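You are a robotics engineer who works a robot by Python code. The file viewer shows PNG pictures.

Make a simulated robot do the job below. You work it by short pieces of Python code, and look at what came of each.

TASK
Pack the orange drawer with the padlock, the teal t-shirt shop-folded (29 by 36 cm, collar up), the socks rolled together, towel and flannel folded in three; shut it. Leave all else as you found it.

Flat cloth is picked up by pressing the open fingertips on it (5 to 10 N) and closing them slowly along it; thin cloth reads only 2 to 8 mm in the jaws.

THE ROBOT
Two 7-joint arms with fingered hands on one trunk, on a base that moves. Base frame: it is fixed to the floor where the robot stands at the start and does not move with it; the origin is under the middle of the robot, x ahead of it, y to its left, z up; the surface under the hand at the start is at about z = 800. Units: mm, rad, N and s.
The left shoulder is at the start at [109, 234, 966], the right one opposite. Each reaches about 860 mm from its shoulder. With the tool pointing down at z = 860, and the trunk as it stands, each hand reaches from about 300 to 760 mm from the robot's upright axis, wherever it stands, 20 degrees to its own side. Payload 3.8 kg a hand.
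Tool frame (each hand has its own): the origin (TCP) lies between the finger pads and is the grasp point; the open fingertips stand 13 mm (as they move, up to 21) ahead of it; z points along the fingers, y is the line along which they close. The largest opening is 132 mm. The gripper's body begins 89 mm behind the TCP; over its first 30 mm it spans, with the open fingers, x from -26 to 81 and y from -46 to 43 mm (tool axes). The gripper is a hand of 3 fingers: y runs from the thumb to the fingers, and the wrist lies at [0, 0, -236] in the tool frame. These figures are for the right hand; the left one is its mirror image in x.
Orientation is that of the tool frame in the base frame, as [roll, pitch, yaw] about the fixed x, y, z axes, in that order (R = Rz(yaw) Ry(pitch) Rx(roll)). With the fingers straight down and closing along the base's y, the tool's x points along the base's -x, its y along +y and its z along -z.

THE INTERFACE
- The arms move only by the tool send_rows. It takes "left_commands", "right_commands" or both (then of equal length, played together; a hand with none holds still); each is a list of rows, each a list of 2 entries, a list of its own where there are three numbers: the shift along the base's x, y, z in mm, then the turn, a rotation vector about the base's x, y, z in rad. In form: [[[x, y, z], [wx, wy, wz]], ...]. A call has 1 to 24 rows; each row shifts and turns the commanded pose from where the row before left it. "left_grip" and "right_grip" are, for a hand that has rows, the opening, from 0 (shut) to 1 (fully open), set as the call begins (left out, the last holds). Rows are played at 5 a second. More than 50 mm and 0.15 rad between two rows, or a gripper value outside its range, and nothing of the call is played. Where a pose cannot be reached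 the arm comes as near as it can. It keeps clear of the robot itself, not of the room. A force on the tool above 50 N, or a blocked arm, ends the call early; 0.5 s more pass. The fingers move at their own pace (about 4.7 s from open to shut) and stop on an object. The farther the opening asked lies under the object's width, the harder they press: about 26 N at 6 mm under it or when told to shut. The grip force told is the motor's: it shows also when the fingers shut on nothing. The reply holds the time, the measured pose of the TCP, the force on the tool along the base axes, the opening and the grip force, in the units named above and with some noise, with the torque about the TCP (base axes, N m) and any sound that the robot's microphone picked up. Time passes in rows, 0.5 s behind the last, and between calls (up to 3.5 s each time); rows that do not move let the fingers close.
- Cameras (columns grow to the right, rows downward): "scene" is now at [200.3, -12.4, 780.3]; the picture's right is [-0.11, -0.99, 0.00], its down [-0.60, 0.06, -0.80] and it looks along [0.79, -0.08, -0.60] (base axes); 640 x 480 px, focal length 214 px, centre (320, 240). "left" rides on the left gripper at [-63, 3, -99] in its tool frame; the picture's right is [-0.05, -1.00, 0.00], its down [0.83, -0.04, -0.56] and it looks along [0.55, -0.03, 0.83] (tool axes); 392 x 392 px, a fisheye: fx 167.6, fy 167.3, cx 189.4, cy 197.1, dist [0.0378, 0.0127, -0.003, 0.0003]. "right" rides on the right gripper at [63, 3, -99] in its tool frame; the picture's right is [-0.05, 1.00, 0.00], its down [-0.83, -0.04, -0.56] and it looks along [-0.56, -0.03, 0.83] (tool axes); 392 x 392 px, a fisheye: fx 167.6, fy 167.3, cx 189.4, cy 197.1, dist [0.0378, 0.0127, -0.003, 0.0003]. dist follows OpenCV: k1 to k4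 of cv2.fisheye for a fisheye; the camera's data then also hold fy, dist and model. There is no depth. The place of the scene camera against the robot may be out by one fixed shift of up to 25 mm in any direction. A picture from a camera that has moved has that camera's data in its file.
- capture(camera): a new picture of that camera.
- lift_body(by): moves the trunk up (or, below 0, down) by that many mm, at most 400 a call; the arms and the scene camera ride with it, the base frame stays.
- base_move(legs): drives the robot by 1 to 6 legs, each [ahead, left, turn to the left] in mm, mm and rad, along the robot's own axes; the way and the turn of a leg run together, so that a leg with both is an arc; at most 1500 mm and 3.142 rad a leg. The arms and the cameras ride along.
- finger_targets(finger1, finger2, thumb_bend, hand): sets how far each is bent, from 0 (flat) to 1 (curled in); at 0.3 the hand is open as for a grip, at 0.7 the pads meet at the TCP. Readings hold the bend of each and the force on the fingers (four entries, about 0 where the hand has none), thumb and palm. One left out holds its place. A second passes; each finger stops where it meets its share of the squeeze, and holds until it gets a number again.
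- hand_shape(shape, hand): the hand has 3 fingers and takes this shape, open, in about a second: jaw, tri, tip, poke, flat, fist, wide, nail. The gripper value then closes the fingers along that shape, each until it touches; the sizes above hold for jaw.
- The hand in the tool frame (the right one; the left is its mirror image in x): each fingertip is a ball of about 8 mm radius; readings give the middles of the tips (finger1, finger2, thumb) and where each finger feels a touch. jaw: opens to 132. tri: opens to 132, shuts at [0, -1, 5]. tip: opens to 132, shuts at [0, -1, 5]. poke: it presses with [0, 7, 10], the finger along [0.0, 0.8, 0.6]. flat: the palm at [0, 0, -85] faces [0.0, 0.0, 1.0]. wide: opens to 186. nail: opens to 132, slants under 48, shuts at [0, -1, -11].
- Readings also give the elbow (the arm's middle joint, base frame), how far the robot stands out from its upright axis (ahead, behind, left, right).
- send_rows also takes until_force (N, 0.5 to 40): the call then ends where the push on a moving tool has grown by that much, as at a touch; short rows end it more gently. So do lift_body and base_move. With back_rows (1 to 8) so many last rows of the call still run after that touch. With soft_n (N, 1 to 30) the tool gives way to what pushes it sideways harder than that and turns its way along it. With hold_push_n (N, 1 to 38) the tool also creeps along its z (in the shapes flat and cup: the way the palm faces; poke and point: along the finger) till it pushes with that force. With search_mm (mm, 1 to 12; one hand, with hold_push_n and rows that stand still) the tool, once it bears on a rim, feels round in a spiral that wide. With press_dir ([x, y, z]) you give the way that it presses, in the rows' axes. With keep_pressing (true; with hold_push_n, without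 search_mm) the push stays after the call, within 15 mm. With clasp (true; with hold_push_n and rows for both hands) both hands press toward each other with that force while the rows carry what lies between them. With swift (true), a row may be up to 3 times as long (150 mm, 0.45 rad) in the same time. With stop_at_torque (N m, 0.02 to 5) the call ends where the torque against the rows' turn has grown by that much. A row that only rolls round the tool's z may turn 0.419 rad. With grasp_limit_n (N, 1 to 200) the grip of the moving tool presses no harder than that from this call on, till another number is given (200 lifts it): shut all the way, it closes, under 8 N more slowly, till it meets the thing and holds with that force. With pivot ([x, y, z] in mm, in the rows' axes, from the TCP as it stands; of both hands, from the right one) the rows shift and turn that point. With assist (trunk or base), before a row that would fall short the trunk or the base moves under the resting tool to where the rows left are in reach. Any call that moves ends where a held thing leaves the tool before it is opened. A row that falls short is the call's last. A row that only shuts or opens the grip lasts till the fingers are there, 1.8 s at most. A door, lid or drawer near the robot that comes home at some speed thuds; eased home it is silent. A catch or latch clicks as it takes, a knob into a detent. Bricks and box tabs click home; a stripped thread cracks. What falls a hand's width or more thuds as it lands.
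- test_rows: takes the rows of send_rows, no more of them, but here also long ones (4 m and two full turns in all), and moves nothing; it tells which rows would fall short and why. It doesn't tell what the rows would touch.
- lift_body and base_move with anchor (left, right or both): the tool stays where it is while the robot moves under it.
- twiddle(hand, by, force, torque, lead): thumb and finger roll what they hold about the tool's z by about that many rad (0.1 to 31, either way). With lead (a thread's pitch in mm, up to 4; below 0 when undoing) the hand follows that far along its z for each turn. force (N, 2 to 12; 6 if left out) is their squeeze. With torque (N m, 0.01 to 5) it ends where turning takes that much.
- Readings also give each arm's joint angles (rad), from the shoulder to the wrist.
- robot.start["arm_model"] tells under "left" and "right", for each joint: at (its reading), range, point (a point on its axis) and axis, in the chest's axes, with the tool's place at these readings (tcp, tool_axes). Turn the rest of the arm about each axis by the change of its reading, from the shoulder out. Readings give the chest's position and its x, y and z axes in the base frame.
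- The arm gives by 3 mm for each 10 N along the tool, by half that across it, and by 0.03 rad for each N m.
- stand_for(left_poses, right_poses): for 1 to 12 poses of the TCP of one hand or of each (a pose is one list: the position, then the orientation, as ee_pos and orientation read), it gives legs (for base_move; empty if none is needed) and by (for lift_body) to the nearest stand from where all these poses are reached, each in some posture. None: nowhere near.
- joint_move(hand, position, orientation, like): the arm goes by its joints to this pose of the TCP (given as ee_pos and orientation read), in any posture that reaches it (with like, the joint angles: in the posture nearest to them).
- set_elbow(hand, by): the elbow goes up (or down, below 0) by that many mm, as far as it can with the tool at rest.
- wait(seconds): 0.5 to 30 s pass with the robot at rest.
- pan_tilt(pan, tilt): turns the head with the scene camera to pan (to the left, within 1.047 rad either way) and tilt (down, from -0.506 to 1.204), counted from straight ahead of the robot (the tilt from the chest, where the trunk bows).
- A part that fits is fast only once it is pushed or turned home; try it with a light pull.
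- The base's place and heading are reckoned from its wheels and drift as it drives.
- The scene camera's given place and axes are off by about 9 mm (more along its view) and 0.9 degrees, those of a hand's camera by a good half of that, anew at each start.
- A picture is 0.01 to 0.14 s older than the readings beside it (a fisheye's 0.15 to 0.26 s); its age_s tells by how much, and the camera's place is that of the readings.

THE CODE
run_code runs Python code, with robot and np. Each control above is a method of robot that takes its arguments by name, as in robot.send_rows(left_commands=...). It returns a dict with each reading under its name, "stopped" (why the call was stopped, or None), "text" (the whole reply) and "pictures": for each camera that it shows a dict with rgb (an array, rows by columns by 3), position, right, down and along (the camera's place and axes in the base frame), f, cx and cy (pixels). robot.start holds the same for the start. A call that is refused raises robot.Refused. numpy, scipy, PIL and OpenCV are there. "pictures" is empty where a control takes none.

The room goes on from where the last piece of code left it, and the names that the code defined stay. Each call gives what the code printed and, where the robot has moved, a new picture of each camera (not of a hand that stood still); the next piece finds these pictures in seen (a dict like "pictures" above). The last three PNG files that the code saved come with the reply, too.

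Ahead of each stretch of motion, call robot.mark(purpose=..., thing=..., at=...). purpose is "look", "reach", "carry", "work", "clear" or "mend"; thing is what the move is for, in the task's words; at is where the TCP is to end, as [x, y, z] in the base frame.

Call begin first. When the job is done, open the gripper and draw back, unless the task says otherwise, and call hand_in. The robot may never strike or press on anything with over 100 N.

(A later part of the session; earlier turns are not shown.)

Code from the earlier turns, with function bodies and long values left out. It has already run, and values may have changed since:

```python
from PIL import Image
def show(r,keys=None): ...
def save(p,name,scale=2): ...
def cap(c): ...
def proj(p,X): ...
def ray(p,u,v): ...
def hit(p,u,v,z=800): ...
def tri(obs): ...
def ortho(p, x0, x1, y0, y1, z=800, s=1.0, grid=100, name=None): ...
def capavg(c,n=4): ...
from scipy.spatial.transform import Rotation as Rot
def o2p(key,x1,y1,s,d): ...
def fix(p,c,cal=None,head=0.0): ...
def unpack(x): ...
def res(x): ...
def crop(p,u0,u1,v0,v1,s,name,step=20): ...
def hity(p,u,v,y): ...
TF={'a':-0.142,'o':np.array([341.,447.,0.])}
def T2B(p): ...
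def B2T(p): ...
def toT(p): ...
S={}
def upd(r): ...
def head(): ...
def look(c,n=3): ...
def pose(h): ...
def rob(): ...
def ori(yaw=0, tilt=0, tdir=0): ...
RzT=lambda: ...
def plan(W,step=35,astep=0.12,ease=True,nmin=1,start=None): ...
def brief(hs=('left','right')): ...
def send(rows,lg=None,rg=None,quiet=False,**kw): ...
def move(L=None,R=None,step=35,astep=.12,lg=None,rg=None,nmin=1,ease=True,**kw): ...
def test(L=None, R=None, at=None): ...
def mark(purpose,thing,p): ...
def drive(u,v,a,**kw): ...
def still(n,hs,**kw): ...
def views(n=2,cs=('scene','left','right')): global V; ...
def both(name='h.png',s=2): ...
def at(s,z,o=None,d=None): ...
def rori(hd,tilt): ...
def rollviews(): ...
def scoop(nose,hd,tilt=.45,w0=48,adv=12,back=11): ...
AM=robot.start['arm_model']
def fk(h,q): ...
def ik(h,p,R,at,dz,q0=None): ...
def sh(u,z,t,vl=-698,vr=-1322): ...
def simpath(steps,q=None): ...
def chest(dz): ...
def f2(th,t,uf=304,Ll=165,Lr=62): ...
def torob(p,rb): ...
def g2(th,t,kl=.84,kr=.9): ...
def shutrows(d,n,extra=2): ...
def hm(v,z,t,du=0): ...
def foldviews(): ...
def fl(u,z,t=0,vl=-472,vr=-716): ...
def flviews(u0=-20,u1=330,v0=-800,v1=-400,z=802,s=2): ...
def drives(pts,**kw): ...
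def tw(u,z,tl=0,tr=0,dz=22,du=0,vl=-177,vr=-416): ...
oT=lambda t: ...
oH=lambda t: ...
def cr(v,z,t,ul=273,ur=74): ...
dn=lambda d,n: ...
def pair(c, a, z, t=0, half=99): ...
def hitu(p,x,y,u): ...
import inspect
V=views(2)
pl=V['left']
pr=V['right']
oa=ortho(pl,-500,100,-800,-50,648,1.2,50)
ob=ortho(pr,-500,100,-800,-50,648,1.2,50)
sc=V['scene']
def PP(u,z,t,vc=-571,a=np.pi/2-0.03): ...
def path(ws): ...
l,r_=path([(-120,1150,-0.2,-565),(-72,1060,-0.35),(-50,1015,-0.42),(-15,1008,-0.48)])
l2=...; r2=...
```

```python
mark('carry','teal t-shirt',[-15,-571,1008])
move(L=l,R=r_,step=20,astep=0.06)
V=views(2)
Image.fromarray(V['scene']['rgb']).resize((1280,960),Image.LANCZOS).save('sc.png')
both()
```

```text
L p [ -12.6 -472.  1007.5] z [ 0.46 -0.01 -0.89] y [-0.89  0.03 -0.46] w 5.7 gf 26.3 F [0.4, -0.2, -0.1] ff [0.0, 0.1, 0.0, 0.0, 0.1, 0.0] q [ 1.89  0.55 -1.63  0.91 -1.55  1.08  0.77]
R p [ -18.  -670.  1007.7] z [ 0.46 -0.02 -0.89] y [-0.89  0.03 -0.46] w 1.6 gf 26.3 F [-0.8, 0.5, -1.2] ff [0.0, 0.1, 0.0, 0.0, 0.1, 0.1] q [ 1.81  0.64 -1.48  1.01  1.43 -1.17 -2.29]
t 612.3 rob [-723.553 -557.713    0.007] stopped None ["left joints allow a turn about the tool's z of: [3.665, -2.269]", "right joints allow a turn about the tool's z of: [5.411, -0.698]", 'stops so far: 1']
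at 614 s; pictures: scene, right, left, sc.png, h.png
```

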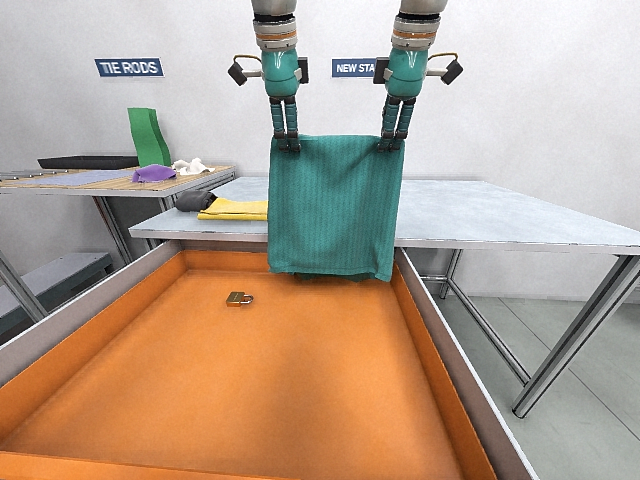

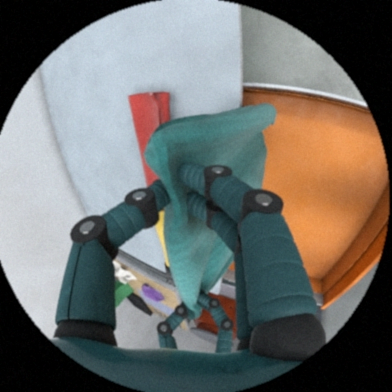

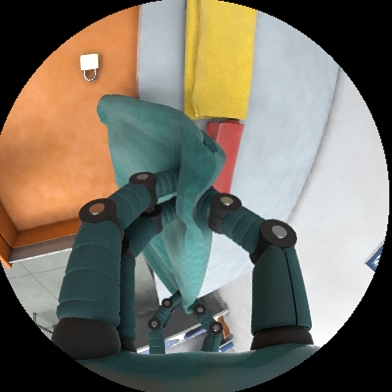

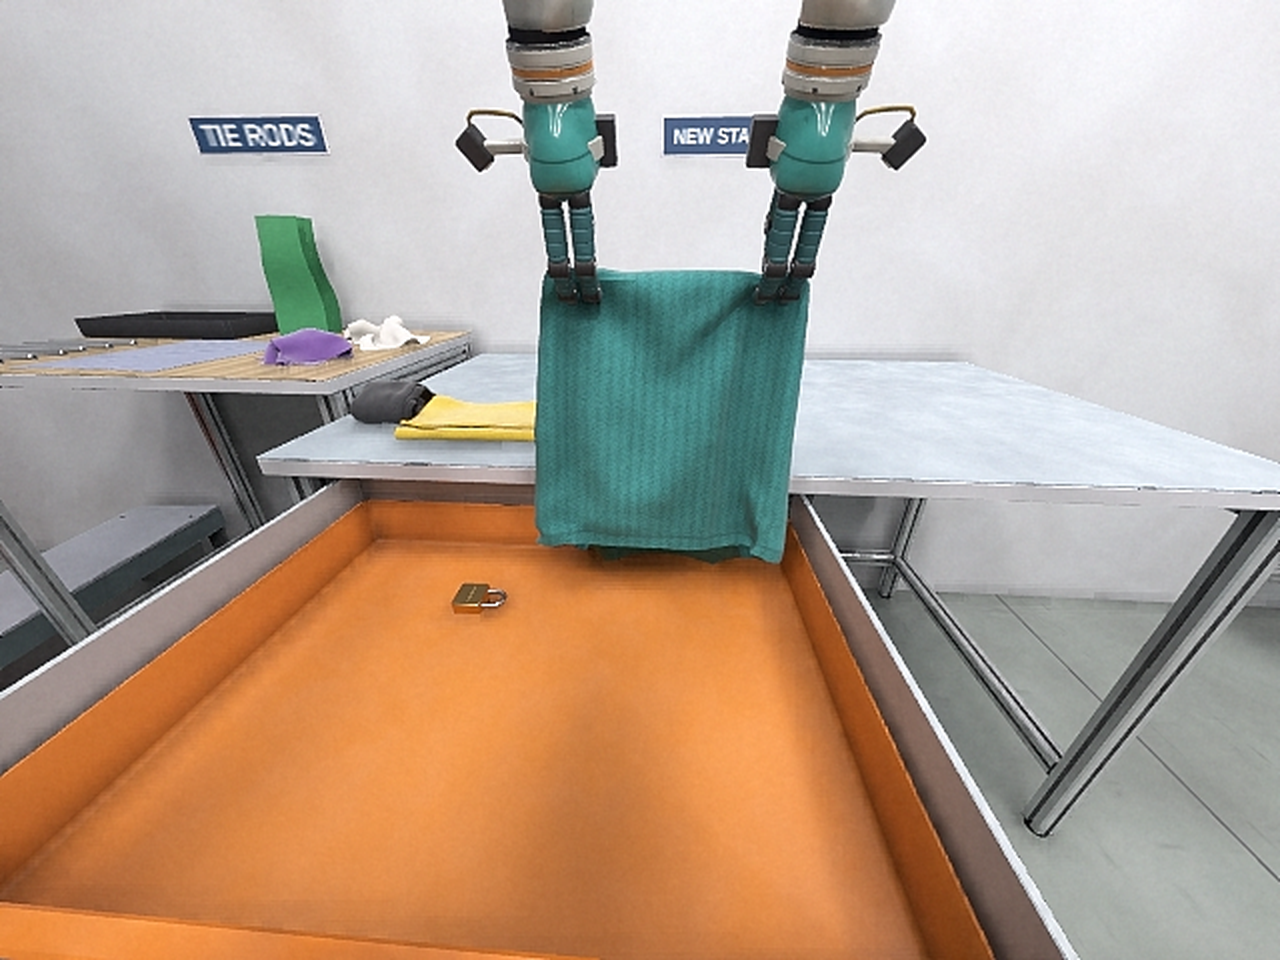

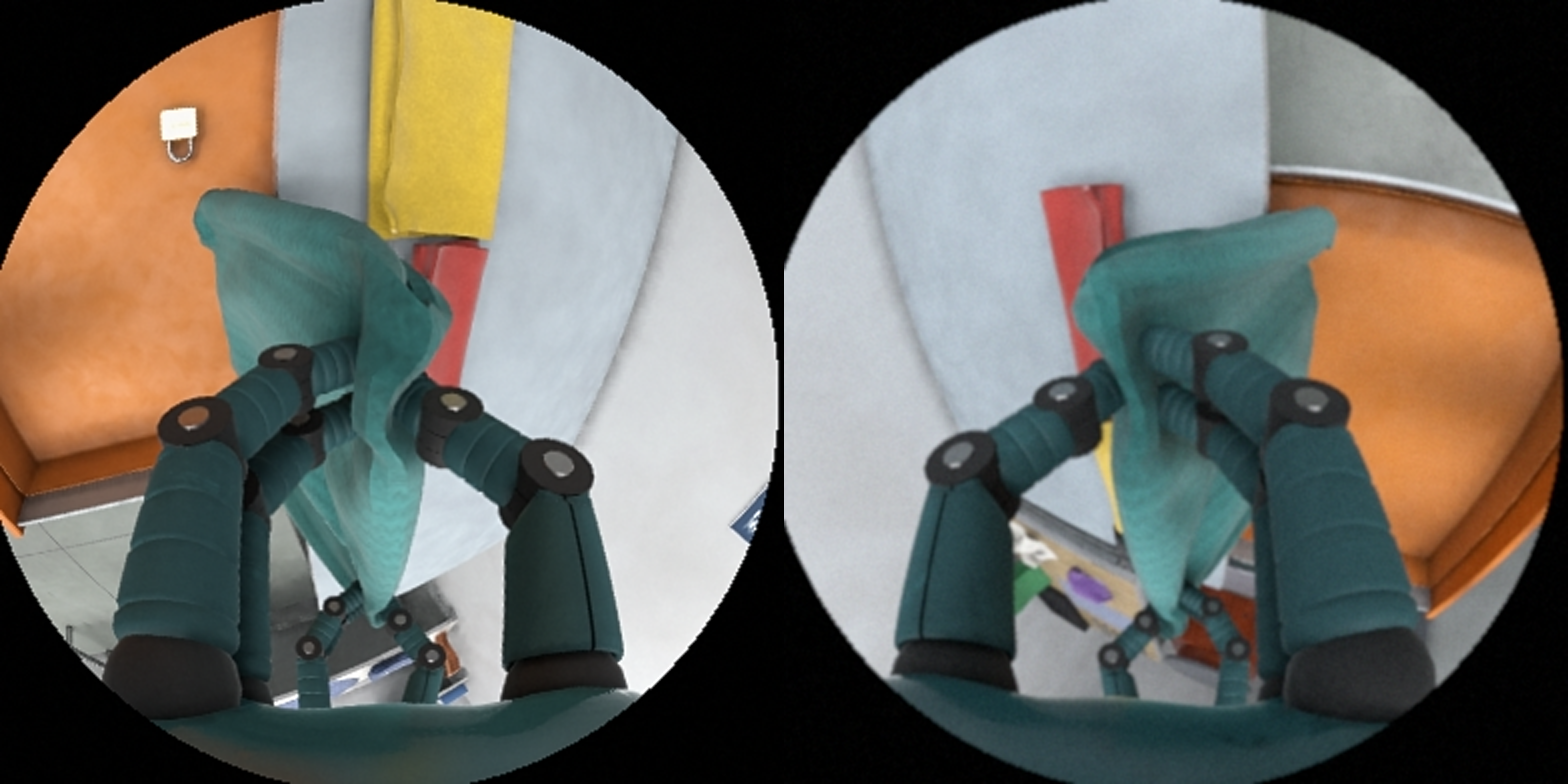

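```python
pl=V['left']; pr=V['right']; sc=V['scene']
print('L hem',tri([(pl,198/2,215/2),(sc,540/2,543/2)]))
print('R hem',tri([(pr,(1333-784)/2,225/2),(sc,781/2,562/2)]))
print('edgeL',[np.round(hit(pl,x/2,y/2,798)) for x,y in [(282,30),(278,180)]],'edgeR',[np.round(hit(pr,(x-784)/2,y/2,798)) for x,y in [(1265,40),(1268,190)]])
for u in (-10,-30,-50): print('collar tip',u,np.round(hitu(sc,603/2,560/2,u)),np.round(hitu(sc,713/2,564/2,u)))
print('flannel',[np.round(hit(pr,(x-784)/2,y/2,803)) for x,y in [(1043,190),(1123,185)]],[np.round(hit(pl,x/2,y/2,803)) for x,y in [(415,246),(487,250)]])
print('towel',[np.round(hit(pl,x/2,y/2,805)) for x,y in [(370,236),(494,239)]])
print('front corner',np.round(hit(pl,33/2,462/2,648)),np.round(hit(pr,(1427-784)/2,556/2,648)))
crop(sc,250,410,230,300,8,'c.png')
```

```text
L hem (array([ -68.215, -418.104,  726.631]), [2.204127502100812, 2.2041275021009774])
R hem (array([ -69.406, -705.722,  706.004]), [1.4897698756882747, 1.4897698756883344])
edgeL [array([   6., -266.,  798.]), array([   1., -396.,  798.])] edgeR [array([ -20., -862.,  798.]), array([ -16., -736.,  798.])]
collar tip -10 [ -10. -484.  658.] [ -10. -637.  655.]
collar tip -30 [ -30. -486.  673.] [ -30. -633.  670.]
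collar tip -50 [ -50. -489.  689.] [ -50. -629.  686.]
flannel [array([ 223., -761.,  803.]), array([ 117., -749.,  803.])] [array([ 135., -463.,  803.]), array([ 239., -469.,  803.])]
towel [array([  83., -450.,  805.]), array([ 246., -455.,  805.])]
front corner [-425. -704.  648.] [-387. -141.  648.]
at 614 s; pictures: c.png
```

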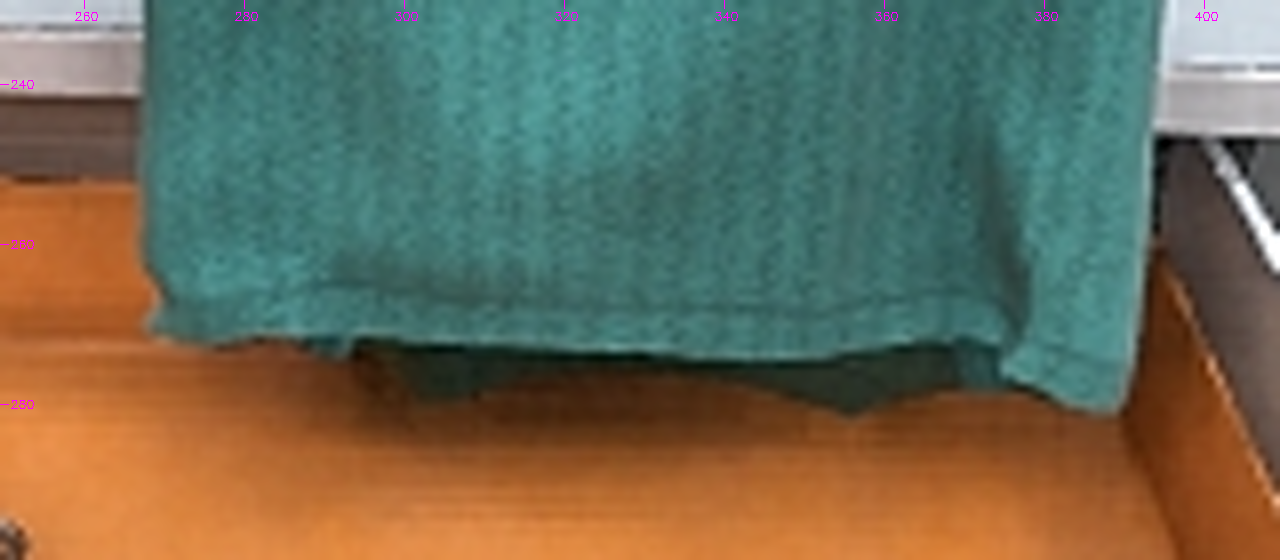

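```python
l,r_=path([(-88,940,-0.44,-570),(-215,815,-0.27,-567),(-338,702,0.0,-564)])
test(l,r_)
mark('carry','teal t-shirt',[-338,-564,702])
move(L=l,R=r_,step=40,astep=0.1,ease=False)
robot.pan_tilt(pan=0,tilt=0.85); 
upd(robot.wait(seconds=0.5))
V=views(2)
Image.fromarray(V['scene']['rgb']).resize((1280,960),Image.LANCZOS).save('sc.png')
both()
```

```text
every row is in reach
L p [-334.3 -465.1  702.5] z [-0.01 -0.   -1.  ] y [-1.    0.03  0.01] w 5.7 gf 25.9 F [0.5, -0.4, 0.6] ff [0.2, 0.1, 0.0, 0.0, 0.1, 0.1] q [ 1.54  0.62 -1.93  1.7  -1.81  0.89  1.47]
R p [-340.4 -663.8  703.4] z [-0. -0. -1.] y [-1.    0.03  0.  ] w 1.6 gf 26.3 F [0.1, 0.3, -0.8] ff [0.1, 0.1, 0.0, 0.0, 0.0, 0.1] q [ 1.37  0.72 -1.73  1.77  1.2  -1.05 -1.64]
t 617.6 rob [-723.553 -557.713    0.007] stopped None ["left joints allow a turn about the tool's z of: [4.538, -1.571]", "right joints allow a turn about the tool's z of: [5.76, -1.396]", 'stops so far: 1']
at 620 s; pictures: scene, right, left, sc.png, h.png
```

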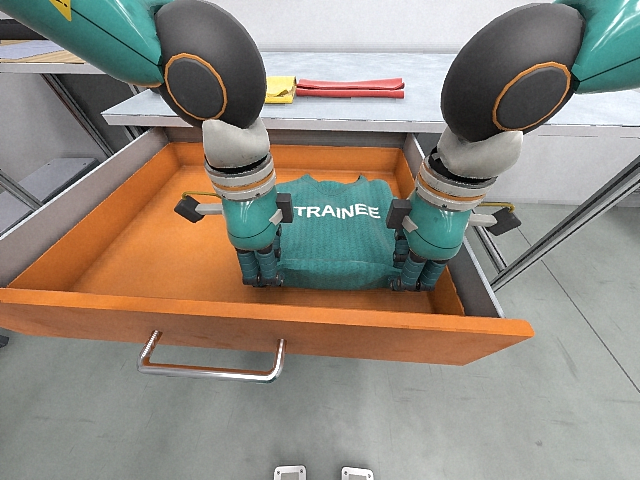

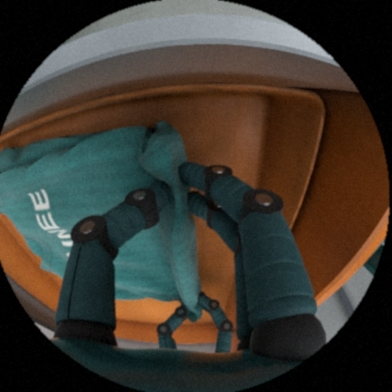

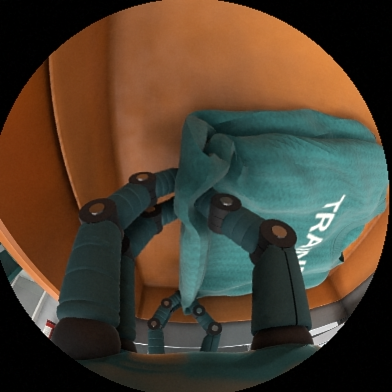

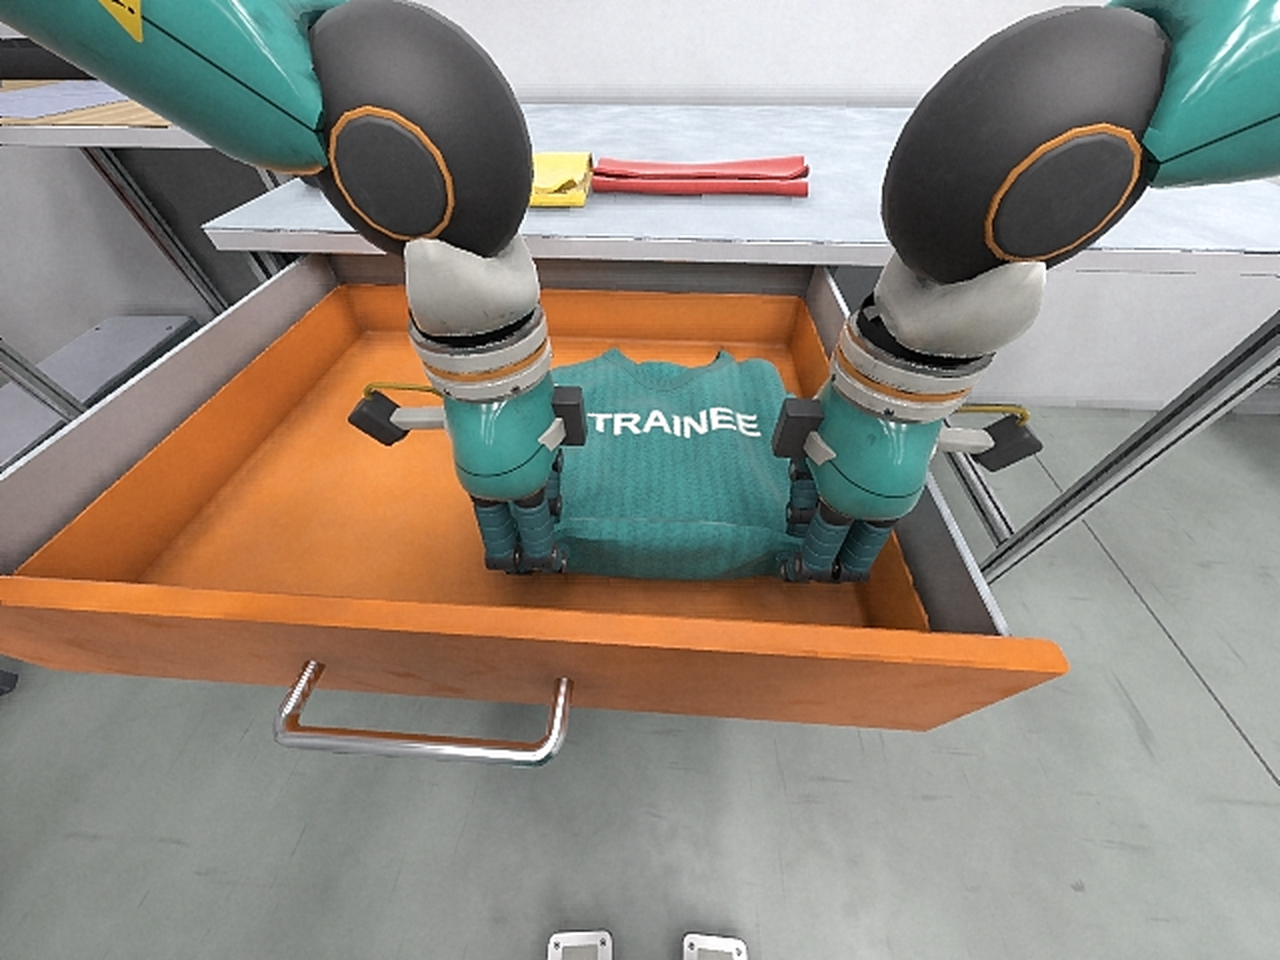

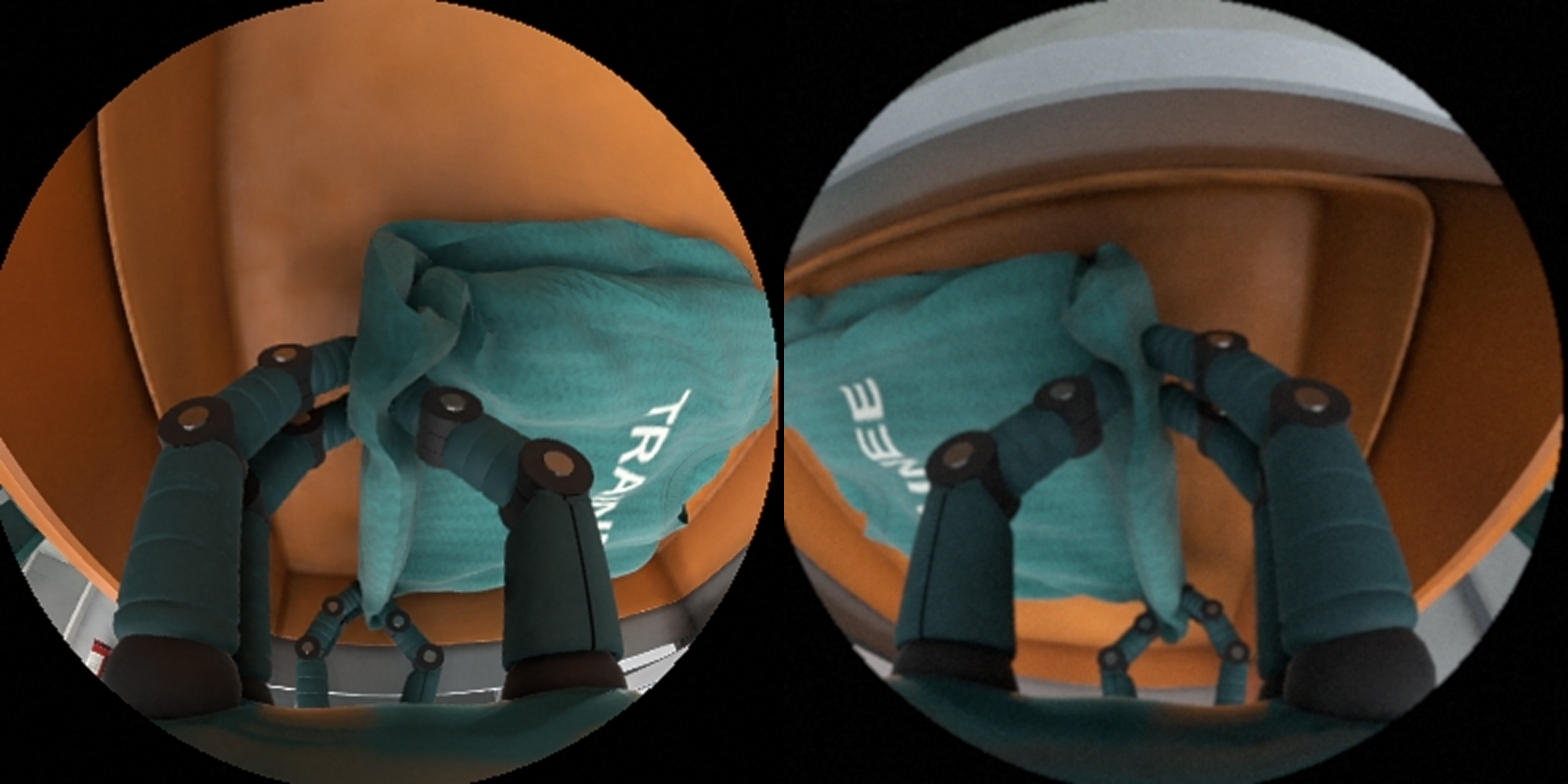

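```python
pl=V['left']; pr=V['right']; sc=V['scene']
print('L front floor',[np.round(hit(pl,x/2,y/2,648)) for x,y in [(222,100),(222,220),(232,340),(287,574)]])
print('R front floor',[np.round(hit(pr,(x-784)/2,y/2,648)) for x,y in [(1315,200),(1310,300),(1257,603)]])
print('L wall top',[np.round(hit(pl,x/2,y/2,705)) for x,y in [(100,130),(115,270),(150,400)]])
print('R wall top',[np.round(hit(pr,(x-784)/2,y/2,705)) for x,y in [(1432,230),(1412,340),(1375,450)]])
print('L panel top',[np.round(hit(pl,x/2,y/2,768)) for x,y in [(2,455),(60,530),(118,597)]])
print('R panel top',[np.round(hit(pr,(x-784)/2,y/2,768)) for x,y in [(1556,440),(1490,520),(1420,595)]])
print('R side floor',[np.round(hit(pr,(x-784)/2,y/2,648)) for x,y in [(1315,200),(1150,195),(1000,222)]])
print('collar',[np.round(hit(sc,x/2,y/2,656)) for x,y in [(613,350),(724,350),(775,365),(555,368)]])
print('sc panel',[np.round(hit(sc,x/2,y/2,768)) for x,y in [(10,576),(480,603),(1050,640)]])
print('shirt left',[np.round(hit(pl,x/2,y/2,654)) for x,y in [(385,225),(500,222),(620,220),(720,245)]])
print('shirt right',[np.round(hit(pr,(x-784)/2,y/2,658)) for x,y in [(1070,254),(950,270),(850,290)]])
print('ridge',tri([(pl,385/2,440/2),(sc,540/2,520/2)]))
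ortho(sc,-450,80,-780,-80,656,1.6,50,'o.png');
```

```text
L front floor [array([-404., -354.,  648.]), array([-408., -409.,  648.]), array([-413., -471.,  648.]), array([-426., -733.,  648.])]
R front floor [array([-417., -722.,  648.]), array([-417., -674.,  648.]), array([-426., -319.,  648.])]
L wall top [array([-423., -370.,  705.]), array([-426., -417.,  705.]), array([-429., -471.,  705.])]
R wall top [array([-434., -717.,  705.]), array([-434., -678.,  705.]), array([-434., -626.,  705.])]
L panel top [array([-431., -445.,  768.]), array([-432., -476.,  768.]), array([-441., -527.,  768.])]
R panel top [array([-431., -686.,  768.]), array([-425., -660.,  768.]), array([-424., -619.,  768.])]
R side floor [array([-417., -722.,  648.]), array([-345., -725.,  648.]), array([-278., -725.,  648.])]
collar [array([ -13., -496.,  656.]), array([ -10., -644.,  656.]), array([ -43., -706.,  656.]), array([ -55., -425.,  656.])]
sc panel [array([-413., -198.,  768.]), array([-422., -459.,  768.]), array([-435., -744.,  768.])]
shirt left [array([-333., -414.,  654.]), array([-283., -409.,  654.]), array([-221., -398.,  654.]), array([-142., -394.,  654.])]
shirt right [array([-310., -706.,  658.]), array([-252., -710.,  658.]), array([-182., -716.,  658.])]
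ridge (array([-335.065, -468.441,  723.802]), [3.1338929874737156, 3.1338929874737476])
at 620 s; pictures: o.png
```

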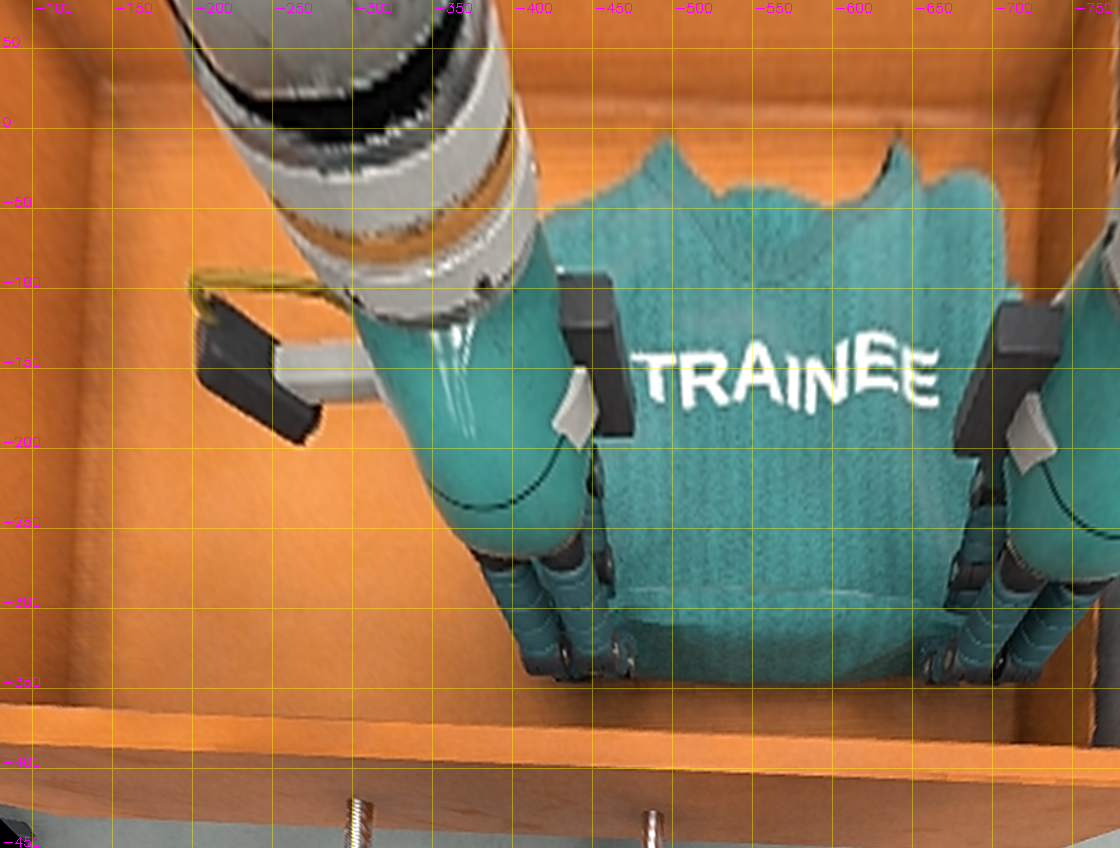

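```python
pL,RL=pose('left')[:2]
print(pose('left'))
def hitv(p,x,y,v):
    a=hit(p,x,y,0); c=np.array(p['position']); d=a-c
    return c+d*(v-c[1])/d[1]
for nm,x,y in [('j1 out',158,420),('j1 c',195,418),('j2 out',262,350),('base out',115,630),('j1 thumb out',595,470)]:
    q=hitv(pl,x/2,y/2,pL[1]+(20 if 'thumb' not in nm else 10)); print(nm,np.round(q-pL))
```

```text
(array([-334.258, -464.985,  702.6  ]), Rotation.from_matrix(array([[-0.032, -0.999, -0.006],
                            [-0.999,  0.032, -0.004],
                            [ 0.004,  0.006, -1.   ]])))
j1 out [-52.  20.  47.]
j1 c [-42.  20.  45.]
j2 out [-36.  20.  11.]
base out [-36.  20.  93.]
j1 thumb out [53. 10. 51.]
at 620 s; pictures: none, as the robot has not moved
```

```python
l,r_=path([(-360,682,0.05,-563)])
move(L=l,R=r_,step=10,astep=0.05,quiet=True); brief()
mark('clear','teal t-shirt',[-372,-563,712])
l,r_=path([(-367,684,0.16,-563)])
move(L=l,R=r_,step=2,astep=0.02,lg=0.27,rg=0.27,nmin=6,quiet=True)
l,r_=path([(-372,694,0.22,-563),(-373,716,0.22,-563)])
move(L=l,R=r_,step=8,astep=0.05)
V=views(2)
Image.fromarray(V['scene']['rgb']).resize((1280,960),Image.LANCZOS).save('sc.png')
both()
```

```text
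L p [-356.9 -464.6  682. ] z [-0.04  0.   -1.  ] y [-1.    0.03  0.04] w 5.5 gf 26.1 F [0.8, -0.6, 1.3] ff [0.0, 0.1, 0.1, 0.1, 0.1, 0.0] q [ 1.49  0.6  -1.94  1.7  -1.83  0.89  1.49]
R p [-362.8 -661.8  682.6] z [-0.05  0.01 -1.  ] y [-1.    0.03  0.05] w 1.6 gf 26.4 F [-0.3, -0.1, 0.4] ff [0.0, 0.1, 0.0, 0.0, 0.1, 0.0] q [ 1.33  0.7  -1.75  1.75  1.2  -1.03 -1.65]
t 621.4 rob [-723.553 -557.713    0.007] stopped None ["left joints allow a turn about the tool's z of: [4.538, -1.571]", "right joints allow a turn about the tool's z of: [5.76, -1.396]", 'stops so far: 1']
L p [-369.6 -463.3  715.6] z [-0.22  0.01 -0.98] y [-0.98  0.03  0.22] w 33.8 gf 0.2 F [1.9, -0.4, 0.6] ff [1.5, 0.1, 0.0, 0.0, 0.1, 0.0] q [ 1.52  0.63 -1.86  1.66 -1.53  1.    1.26]
R p [-376.4 -661.9  715.9] z [-0.22  0.01 -0.98] y [-0.98  0.03  0.22] w 36.4 gf 0.1 F [-0.2, -0.4, -0.5] ff [0.5, 0.1, 0.0, 0.0, 0.1, 0.1] q [ 1.38  0.72 -1.7   1.73  1.48 -1.11 -1.81]
t 624.8 rob [-723.553 -557.713    0.007] stopped None ["left joints allow a turn about the tool's z of: [4.189, -1.745]", "right joints allow a turn about the tool's z of: [4.887, -1.047]", 'stops so far: 1']
at 625 s; pictures: scene, right, left, sc.png, h.png
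```

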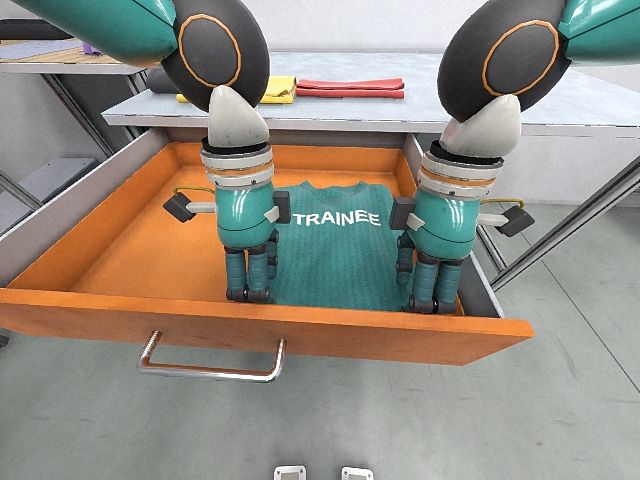

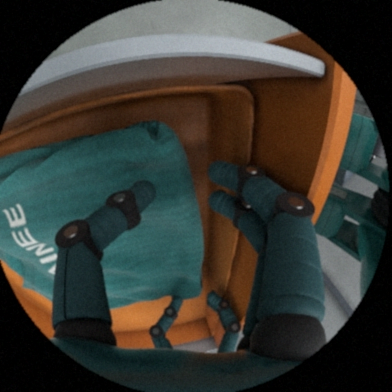

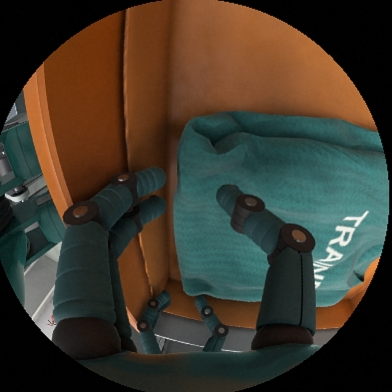

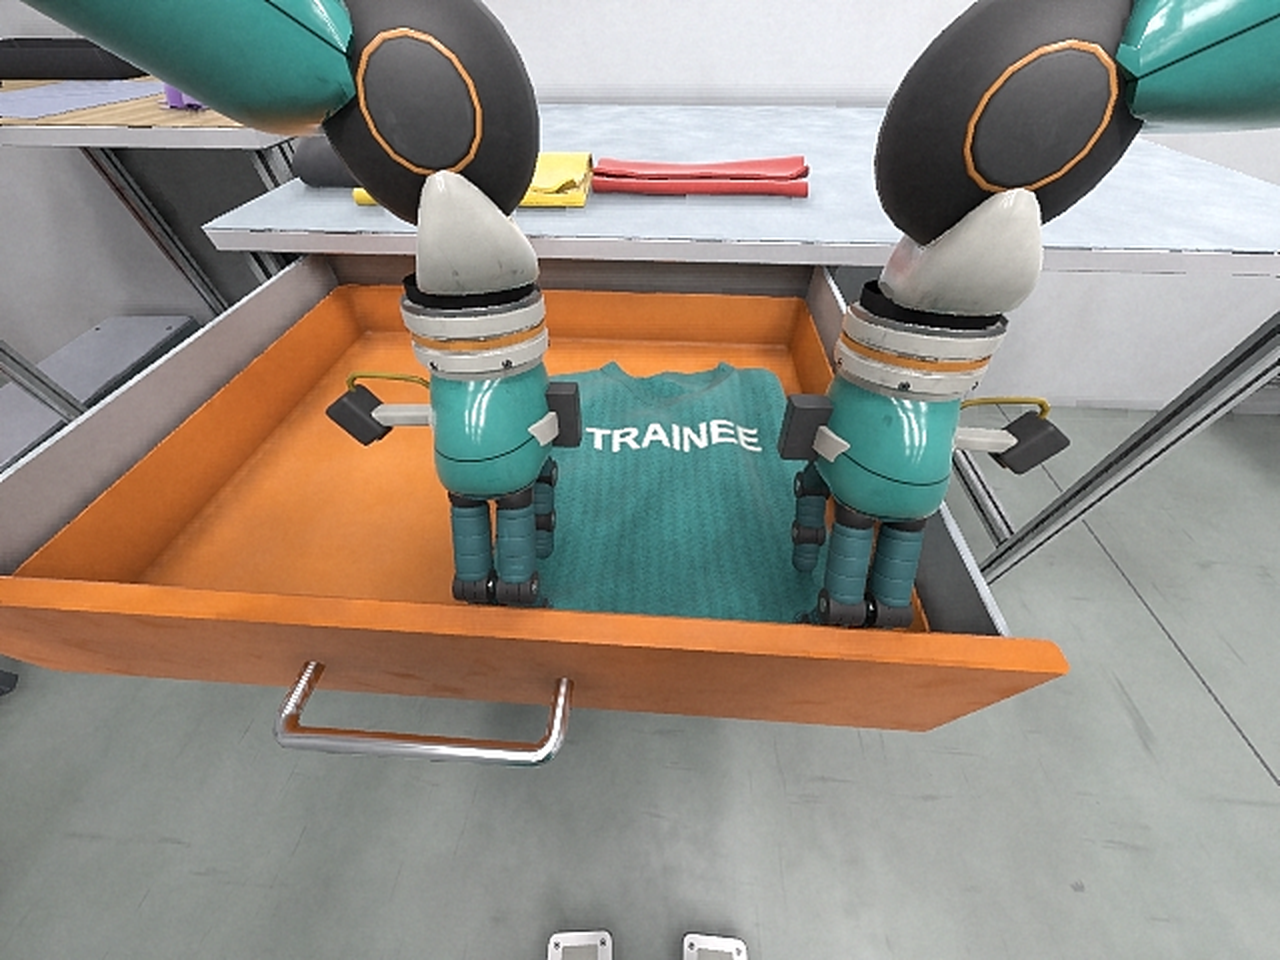

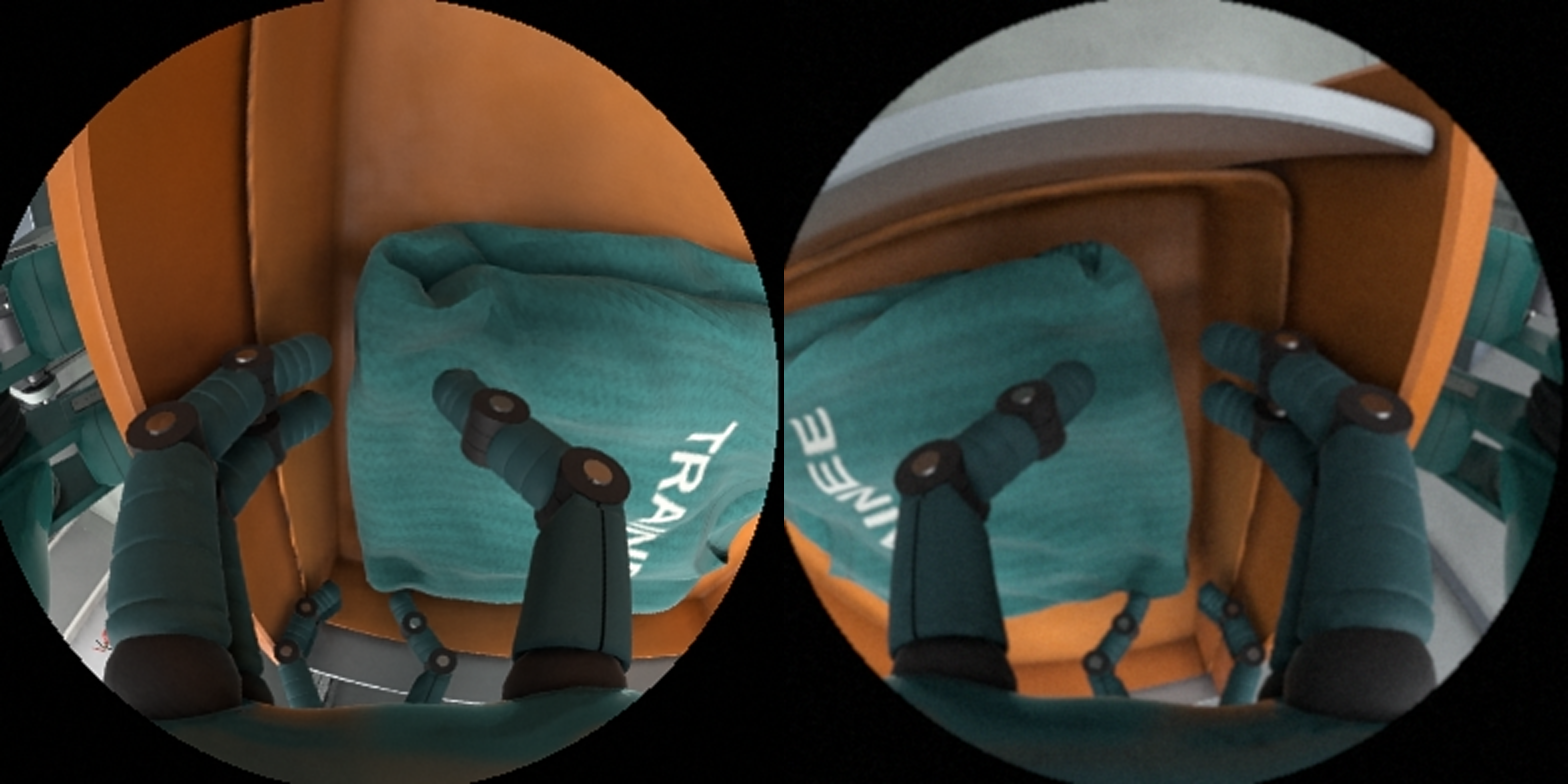

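```python
pl=V['left']; pr=V['right']; sc=V['scene']
print('crease L',[np.round(hit(pl,x/2,y/2,660)) for x,y in [(375,250),(358,320),(350,450),(370,585)]])
print('crease R',[np.round(hit(pr,(x-784)/2,y/2,660)) for x,y in [(1130,258),(1165,350),(1190,480),(1185,590)]])
print('collar',[np.round(hit(sc,x/2,y/2,658)) for x,y in [(612,362),(724,363),(775,375)]])
print(S.keys())
print(S.get('text','')[:3000] if isinstance(S.get('text'),str) else '')
print(chest)
```

```text
crease L [array([-385., -425.,  660.]), array([-393., -460.,  660.]), array([-399., -549.,  660.]), array([-385., -745.,  660.])]
crease R [array([-382., -697.,  660.]), array([-393., -649.,  660.]), array([-402., -548.,  660.]), array([-390., -368.,  660.])]
collar [array([ -43., -497.,  658.]), array([ -42., -641.,  658.]), array([ -67., -701.,  658.])]
dict_keys(['stopped', 'text', 'time', 'left_ee_pos', 'left_orientation', 'left_wrist_force', 'left_wrist_torque', 'left_width', 'left_gripper_force', 'left_shape', 'left_bend', 'left_finger forces', 'left_fingertips', 'left_joint angles', 'left_elbow', 'right_ee_pos', 'right_orientation', 'right_wrist_force', 'right_wrist_torque', 'right_width', 'right_gripper_force', 'right_shape', 'right_bend', 'right_finger forces', 'right_fingertips', 'right_joint angles', 'right_elbow', 'trunk travel left (down, up)', 'robot x, y, heading', 'stands out', 'chest position', 'chest axes', 'head pan, tilt', "left joints allow a turn about the tool's z of", "right joints allow a turn about the tool's z of", 'left_mean force', 'right_mean force', 'left_touch', 'stopped in row 4 (left hand)', 'cut short', 'right_touch', 'stops so far', 'stopped in leg 2', 'stopped in row 7 (left hand)'])
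time: 624.8
left_ee_pos: [-90.4, 40.7, 715.6]
left_orientation: [2.922, 0.004, -1.742]
left_wrist_force: [1.9, -0.4, 0.6]
left_wrist_torque: [0.03, 0.11, 0.02]
left_width: 33.8
left_gripper_force: 0.2
left_shape: jaw
left_bend: [0.59, 0.59, 0.6]
left_finger forces: [1.5, 0.1, 0.0, 0.0, 0.1, 0.0]
left_fingertips: [[-11.8, 25.5, 5.8], [10.6, 26.3, 4.9], [-0.7, -27.6, 3.9]]
left_touch: [[-12.2, 57.9, -37.5], -, -]
left_joint angles: [1.517, 0.632, -1.862, 1.662, -1.534, 0.997, 1.26]
left_elbow: [-66.8, 267.9, 1126.9]
right_ee_pos: [-125.3, -155.0, 715.9]
right_orientation: [2.922, -0.001, -1.748]
right_wrist_force: [-0.2, -0.4, -0.5]
right_wrist_torque: [0.04, -0.08, 0.0]
right_width: 36.4
right_gripper_force: 0.1
right_shape: jaw
right_bend: [0.6, 0.59, 0.59]
right_finger forces: [0.5, 0.1, 0.0, 0.0, 0.1, 0.1]
right_fingertips: [[11.9, 24.2, 4.8], [-12.3, 25.4, 5.1], [0.3, -27.0, 4.2]]
right_touch: [[12.1, 58.3, -40.3], -, -]
right_joint angles: [1.375, 0.721, -1.7, 1.726, 1.48, -1.107, -1.81]
right_elbow: [-176.7, -399.0, 1099.0]
left joints allow a turn about the tool's z of: [4.189, -1.745]
right joints allow a turn about the tool's z of: [4.887, -1.047]
trunk travel left (down, up): [-470.0, 12.0]
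robot x, y, heading: [-454.2, -2.7, -0.135]
stands out: [460.0, 280.0, 400.0, 430.0]
chest position: [-457.3, -0.8, 1173.9]
chest axes: [[0.9745, -0.1335, -0.1805], [0.1357, 0.9908, 0.0], [0.1789, -0.0245, 0.9836]]
head pan, tilt: [0.0, 0.848]
stops so far: 1
<function chest at 0x7f5b42739b20>
at 625 s; pictures: none, as the robot has not moved
```

```python
print(TF); print(T2B([0,0,0]), T2B([100,0,0]))
thT=np.arctan2(*(np.array(T2B([100,0,0]))-np.array(T2B([0,0,0])))[[1,0]])
def bp(p,R):
    Rb=Rot.from_euler('z',thT)*R
    return list(map(float,T2B(p)))+list(map(float,Rb.as_euler('xyz')))
print(bp(*pose('left')),S['left_ee_pos'],S['left_orientation'])
def sf(L=None,R=None):
    kw={}
    if L: kw['left_poses']=[bp(*w) for w in L]
    if R: kw['right_poses']=[bp(*w) for w in R]
    r=robot.stand_for(**kw); return r
for ah in (720,770,800):
    u=-723+ah
    a,b=pair([u,-558],np.pi/2,820,-0.08,85)
    print(ah,sf([a],[b])['text'])
```

```text
{'a': -0.142, 'o': array([341., 447.,   0.])}
[341. 447.   0.] [439.993 432.848   0.   ]
[-90.39999999999998, 40.700000000000045, 715.5999999999998, 2.922, 0.0040000000000000036, -1.7420000000000004] [-90.4, 40.7, 715.6] [2.922, 0.004, -1.742]
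720 legs: [[150.0, 0.0, 0.0]]
by: -100.0
770 legs: [[225.0, 0.0, 0.0]]
by: -100.0
800 legs: [[225.0, 0.0, 0.0]]
by: -100.0
at 625 s; pictures: scene
```

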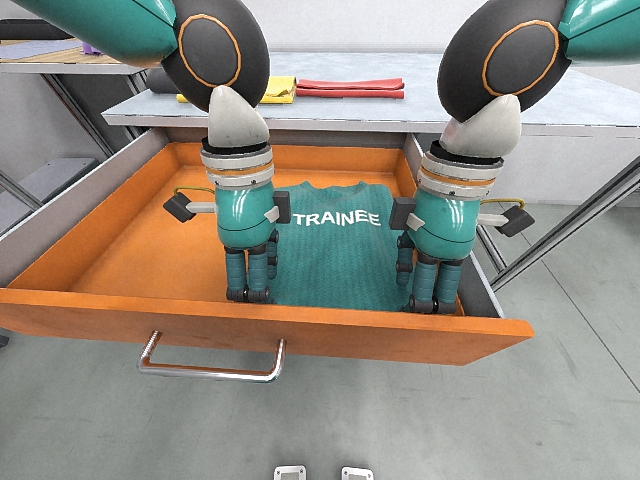

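```python
st_=robot.start
for k in ['chest position','chest axes','trunk travel left (down, up)','stands out','left_ee_pos','left_elbow']: print(k,st_.get(k))
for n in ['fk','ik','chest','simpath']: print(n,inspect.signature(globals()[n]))
print(AM['left'] if isinstance(AM,dict) else AM)
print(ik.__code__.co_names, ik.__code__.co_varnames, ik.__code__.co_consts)
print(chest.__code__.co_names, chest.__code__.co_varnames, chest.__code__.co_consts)
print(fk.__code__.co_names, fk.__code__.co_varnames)
```

```text
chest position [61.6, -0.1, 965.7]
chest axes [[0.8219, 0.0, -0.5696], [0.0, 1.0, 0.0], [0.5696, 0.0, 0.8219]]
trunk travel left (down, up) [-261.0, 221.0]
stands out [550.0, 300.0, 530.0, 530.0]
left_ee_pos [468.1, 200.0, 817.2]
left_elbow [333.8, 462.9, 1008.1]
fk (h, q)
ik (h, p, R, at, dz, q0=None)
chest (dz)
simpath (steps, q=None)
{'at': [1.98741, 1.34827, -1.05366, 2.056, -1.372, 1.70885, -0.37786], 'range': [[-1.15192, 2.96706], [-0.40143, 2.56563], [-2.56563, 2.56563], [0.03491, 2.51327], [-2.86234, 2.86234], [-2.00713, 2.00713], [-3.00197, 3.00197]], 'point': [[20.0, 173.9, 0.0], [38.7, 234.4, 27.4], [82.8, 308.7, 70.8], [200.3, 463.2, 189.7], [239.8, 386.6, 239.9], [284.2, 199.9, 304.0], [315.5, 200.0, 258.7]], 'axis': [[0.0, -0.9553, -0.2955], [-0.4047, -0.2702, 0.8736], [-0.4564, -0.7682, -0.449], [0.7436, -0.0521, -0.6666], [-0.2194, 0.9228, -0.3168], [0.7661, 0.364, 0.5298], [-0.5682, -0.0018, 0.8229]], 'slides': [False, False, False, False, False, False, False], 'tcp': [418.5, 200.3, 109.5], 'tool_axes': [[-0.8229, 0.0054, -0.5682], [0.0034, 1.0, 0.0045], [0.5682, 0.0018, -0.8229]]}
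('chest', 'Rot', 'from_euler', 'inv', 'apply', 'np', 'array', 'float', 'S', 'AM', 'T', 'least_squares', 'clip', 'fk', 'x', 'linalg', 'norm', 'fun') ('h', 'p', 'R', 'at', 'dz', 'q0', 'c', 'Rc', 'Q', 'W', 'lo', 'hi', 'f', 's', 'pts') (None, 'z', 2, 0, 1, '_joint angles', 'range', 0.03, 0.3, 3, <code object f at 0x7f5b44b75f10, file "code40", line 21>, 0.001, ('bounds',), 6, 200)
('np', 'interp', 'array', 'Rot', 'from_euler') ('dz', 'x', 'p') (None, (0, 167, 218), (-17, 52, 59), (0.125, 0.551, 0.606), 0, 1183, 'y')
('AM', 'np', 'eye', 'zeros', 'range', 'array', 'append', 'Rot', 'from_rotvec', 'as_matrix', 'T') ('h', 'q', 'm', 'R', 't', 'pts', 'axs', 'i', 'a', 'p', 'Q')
at 625 s; pictures: none, as the robot has not moved
```

```python
out=ik('left',[ -100,-470,820],ori(np.pi/2),(-723,-558,0),218)
print(out)
for dz in (134,167,218,260):
    for t in (-0.08,-0.3,-0.5):
        res_=[]
        for ah in (680,700,720,740,760,780,800,820,840,860):
            a,b=pair([ah,0],np.pi/2,820,t,85)
            o_=ik('left',a[0],a[1],(0,0,0),dz)
            res_.append(round(float(o_[1]),1))
        print(dz,t,res_)
```

```text
(array([ 1.199,  0.115, -1.58 ,  0.3  , -1.563,  0.785,  0.466]), np.float64(49.89771447564883), np.float64(0.2112276379895972), array([-428.746, -369.853, 1238.709]))
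134 -0.08 [46.4, 57.2, 68.5, 80.2, 92.4, 105.1, 118.3, 131.9, 145.9, 160.3]
134 -0.3 [27.7, 39.3, 51.4, 64.1, 77.3, 90.9, 105.0, 119.5, 134.4, 149.6]
134 -0.5 [11.4, 24.0, 37.2, 50.9, 65.1, 79.7, 94.7, 110.1, 125.7, 141.6]
167 -0.08 [56.4, 67.6, 79.3, 91.5, 104.2, 117.2, 130.7, 144.6, 158.8, 173.4]
167 -0.3 [38.9, 51.1, 63.7, 76.8, 90.4, 104.4, 118.8, 133.5, 148.5, 163.8]
167 -0.5 [24.3, 37.5, 51.2, 65.3, 79.8, 94.7, 109.8, 125.2, 140.9, 156.8]
218 -0.08 [75.3, 87.2, 99.6, 112.3, 125.5, 139.0, 152.8, 166.9, 181.4, 196.1]
218 -0.3 [60.3, 73.1, 86.4, 100.0, 114.0, 128.3, 142.8, 157.7, 172.8, 188.1]
218 -0.5 [48.8, 62.6, 76.7, 91.0, 105.7, 120.6, 135.8, 151.1, 166.7, 182.4]
260 -0.08 [94.2, 106.6, 119.3, 132.4, 145.8, 159.5, 173.4, 187.7, 202.2, 216.9]
260 -0.3 [81.5, 94.7, 108.2, 122.0, 136.1, 150.4, 165.0, 179.8, 194.8, 210.0]
260 -0.5 [72.6, 86.4, 100.5, 114.9, 129.5, 144.3, 159.3, 174.4, 189.8, 205.3]
at 625 s; pictures: none, as the robot has not moved
```

```python
print(chest(-218),chest(0))
for dz in (-134,-167,-218,-260):
    for t in (-0.08,-0.3,-0.5):
        res_=[]
        for ah in (680,700,720,740,760,780,800,820,840,860):
            a,b=pair([ah,0],np.pi/2,820,t,85)
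            o_=ik('left',a[0],a[1],(0,0,0),dz)
            res_.append((round(float(o_[1])),round(float(o_[0][3]),1)))
        print(dz,t,res_)
```

```text
(array([ 59.,   0., 965.]), Rotation.from_matrix(array([[ 0.822,  0.   ,  0.57 ],
                            [ 0.   ,  1.   ,  0.   ],
                            [-0.57 ,  0.   ,  0.822]]))) (array([ -17.,    0., 1183.]), Rotation.from_matrix(array([[ 0.992,  0.   ,  0.125],
                            [ 0.   ,  1.   ,  0.   ],
                            [-0.125,  0.   ,  0.992]])))
-134 -0.08 [(0, 0.8), (0, 0.5), (5, 0.3), (13, 0.3), (22, 0.3), (30, 0.3), (39, 0.3), (48, 0.3), (58, 0.3), (68, 0.3)]
-134 -0.3 [(0, 1.2), (0, 1.1), (0, 0.9), (0, 0.7), (1, 0.3), (9, 0.3), (18, 0.3), (28, 0.3), (38, 0.3), (48, 0.3)]
-134 -0.5 [(0, 1.4), (0, 1.3), (0, 1.2), (0, 1.1), (0, 0.9), (0, 0.7), (0, 0.4), (9, 0.3), (19, 0.3), (30, 0.3)]
-167 -0.08 [(0, 0.9), (0, 0.7), (0, 0.4), (8, 0.3), (16, 0.3), (24, 0.3), (33, 0.3), (41, 0.3), (50, 0.3), (60, 0.3)]
-167 -0.3 [(0, 1.3), (0, 1.2), (0, 1.0), (0, 0.8), (0, 0.6), (3, 0.3), (12, 0.3), (21, 0.3), (30, 0.3), (40, 0.3)]
-167 -0.5 [(0, 1.5), (0, 1.4), (0, 1.3), (0, 1.2), (0, 1.0), (0, 0.9), (0, 0.7), (2, 0.3), (11, 0.3), (21, 0.3)]
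-218 -0.08 [(0, 0.9), (0, 0.7), (0, 0.4), (7, 0.3), (15, 0.3), (23, 0.3), (31, 0.3), (39, 0.3), (48, 0.3), (57, 0.3)]
-218 -0.3 [(0, 1.3), (0, 1.2), (0, 1.0), (0, 0.9), (0, 0.6), (2, 0.3), (10, 0.3), (19, 0.3), (27, 0.3), (37, 0.3)]
-218 -0.5 [(0, 1.5), (0, 1.4), (0, 1.3), (0, 1.2), (0, 1.1), (0, 0.9), (0, 0.7), (0, 0.4), (8, 0.3), (18, 0.3)]
-260 -0.08 [(0, 0.9), (0, 0.7), (1, 0.3), (9, 0.3), (17, 0.3), (25, 0.3), (34, 0.3), (42, 0.3), (50, 0.3), (59, 0.3)]
-260 -0.3 [(0, 1.3), (0, 1.1), (0, 1.0), (0, 0.8), (0, 0.5), (4, 0.3), (12, 0.3), (21, 0.3), (29, 0.3), (38, 0.3)]
-260 -0.5 [(0, 1.5), (0, 1.4), (0, 1.3), (0, 1.2), (0, 1.0), (0, 0.9), (0, 0.6), (2, 0.3), (11, 0.3), (20, 0.3)]
at 625 s; pictures: none, as the robot has not moved
```

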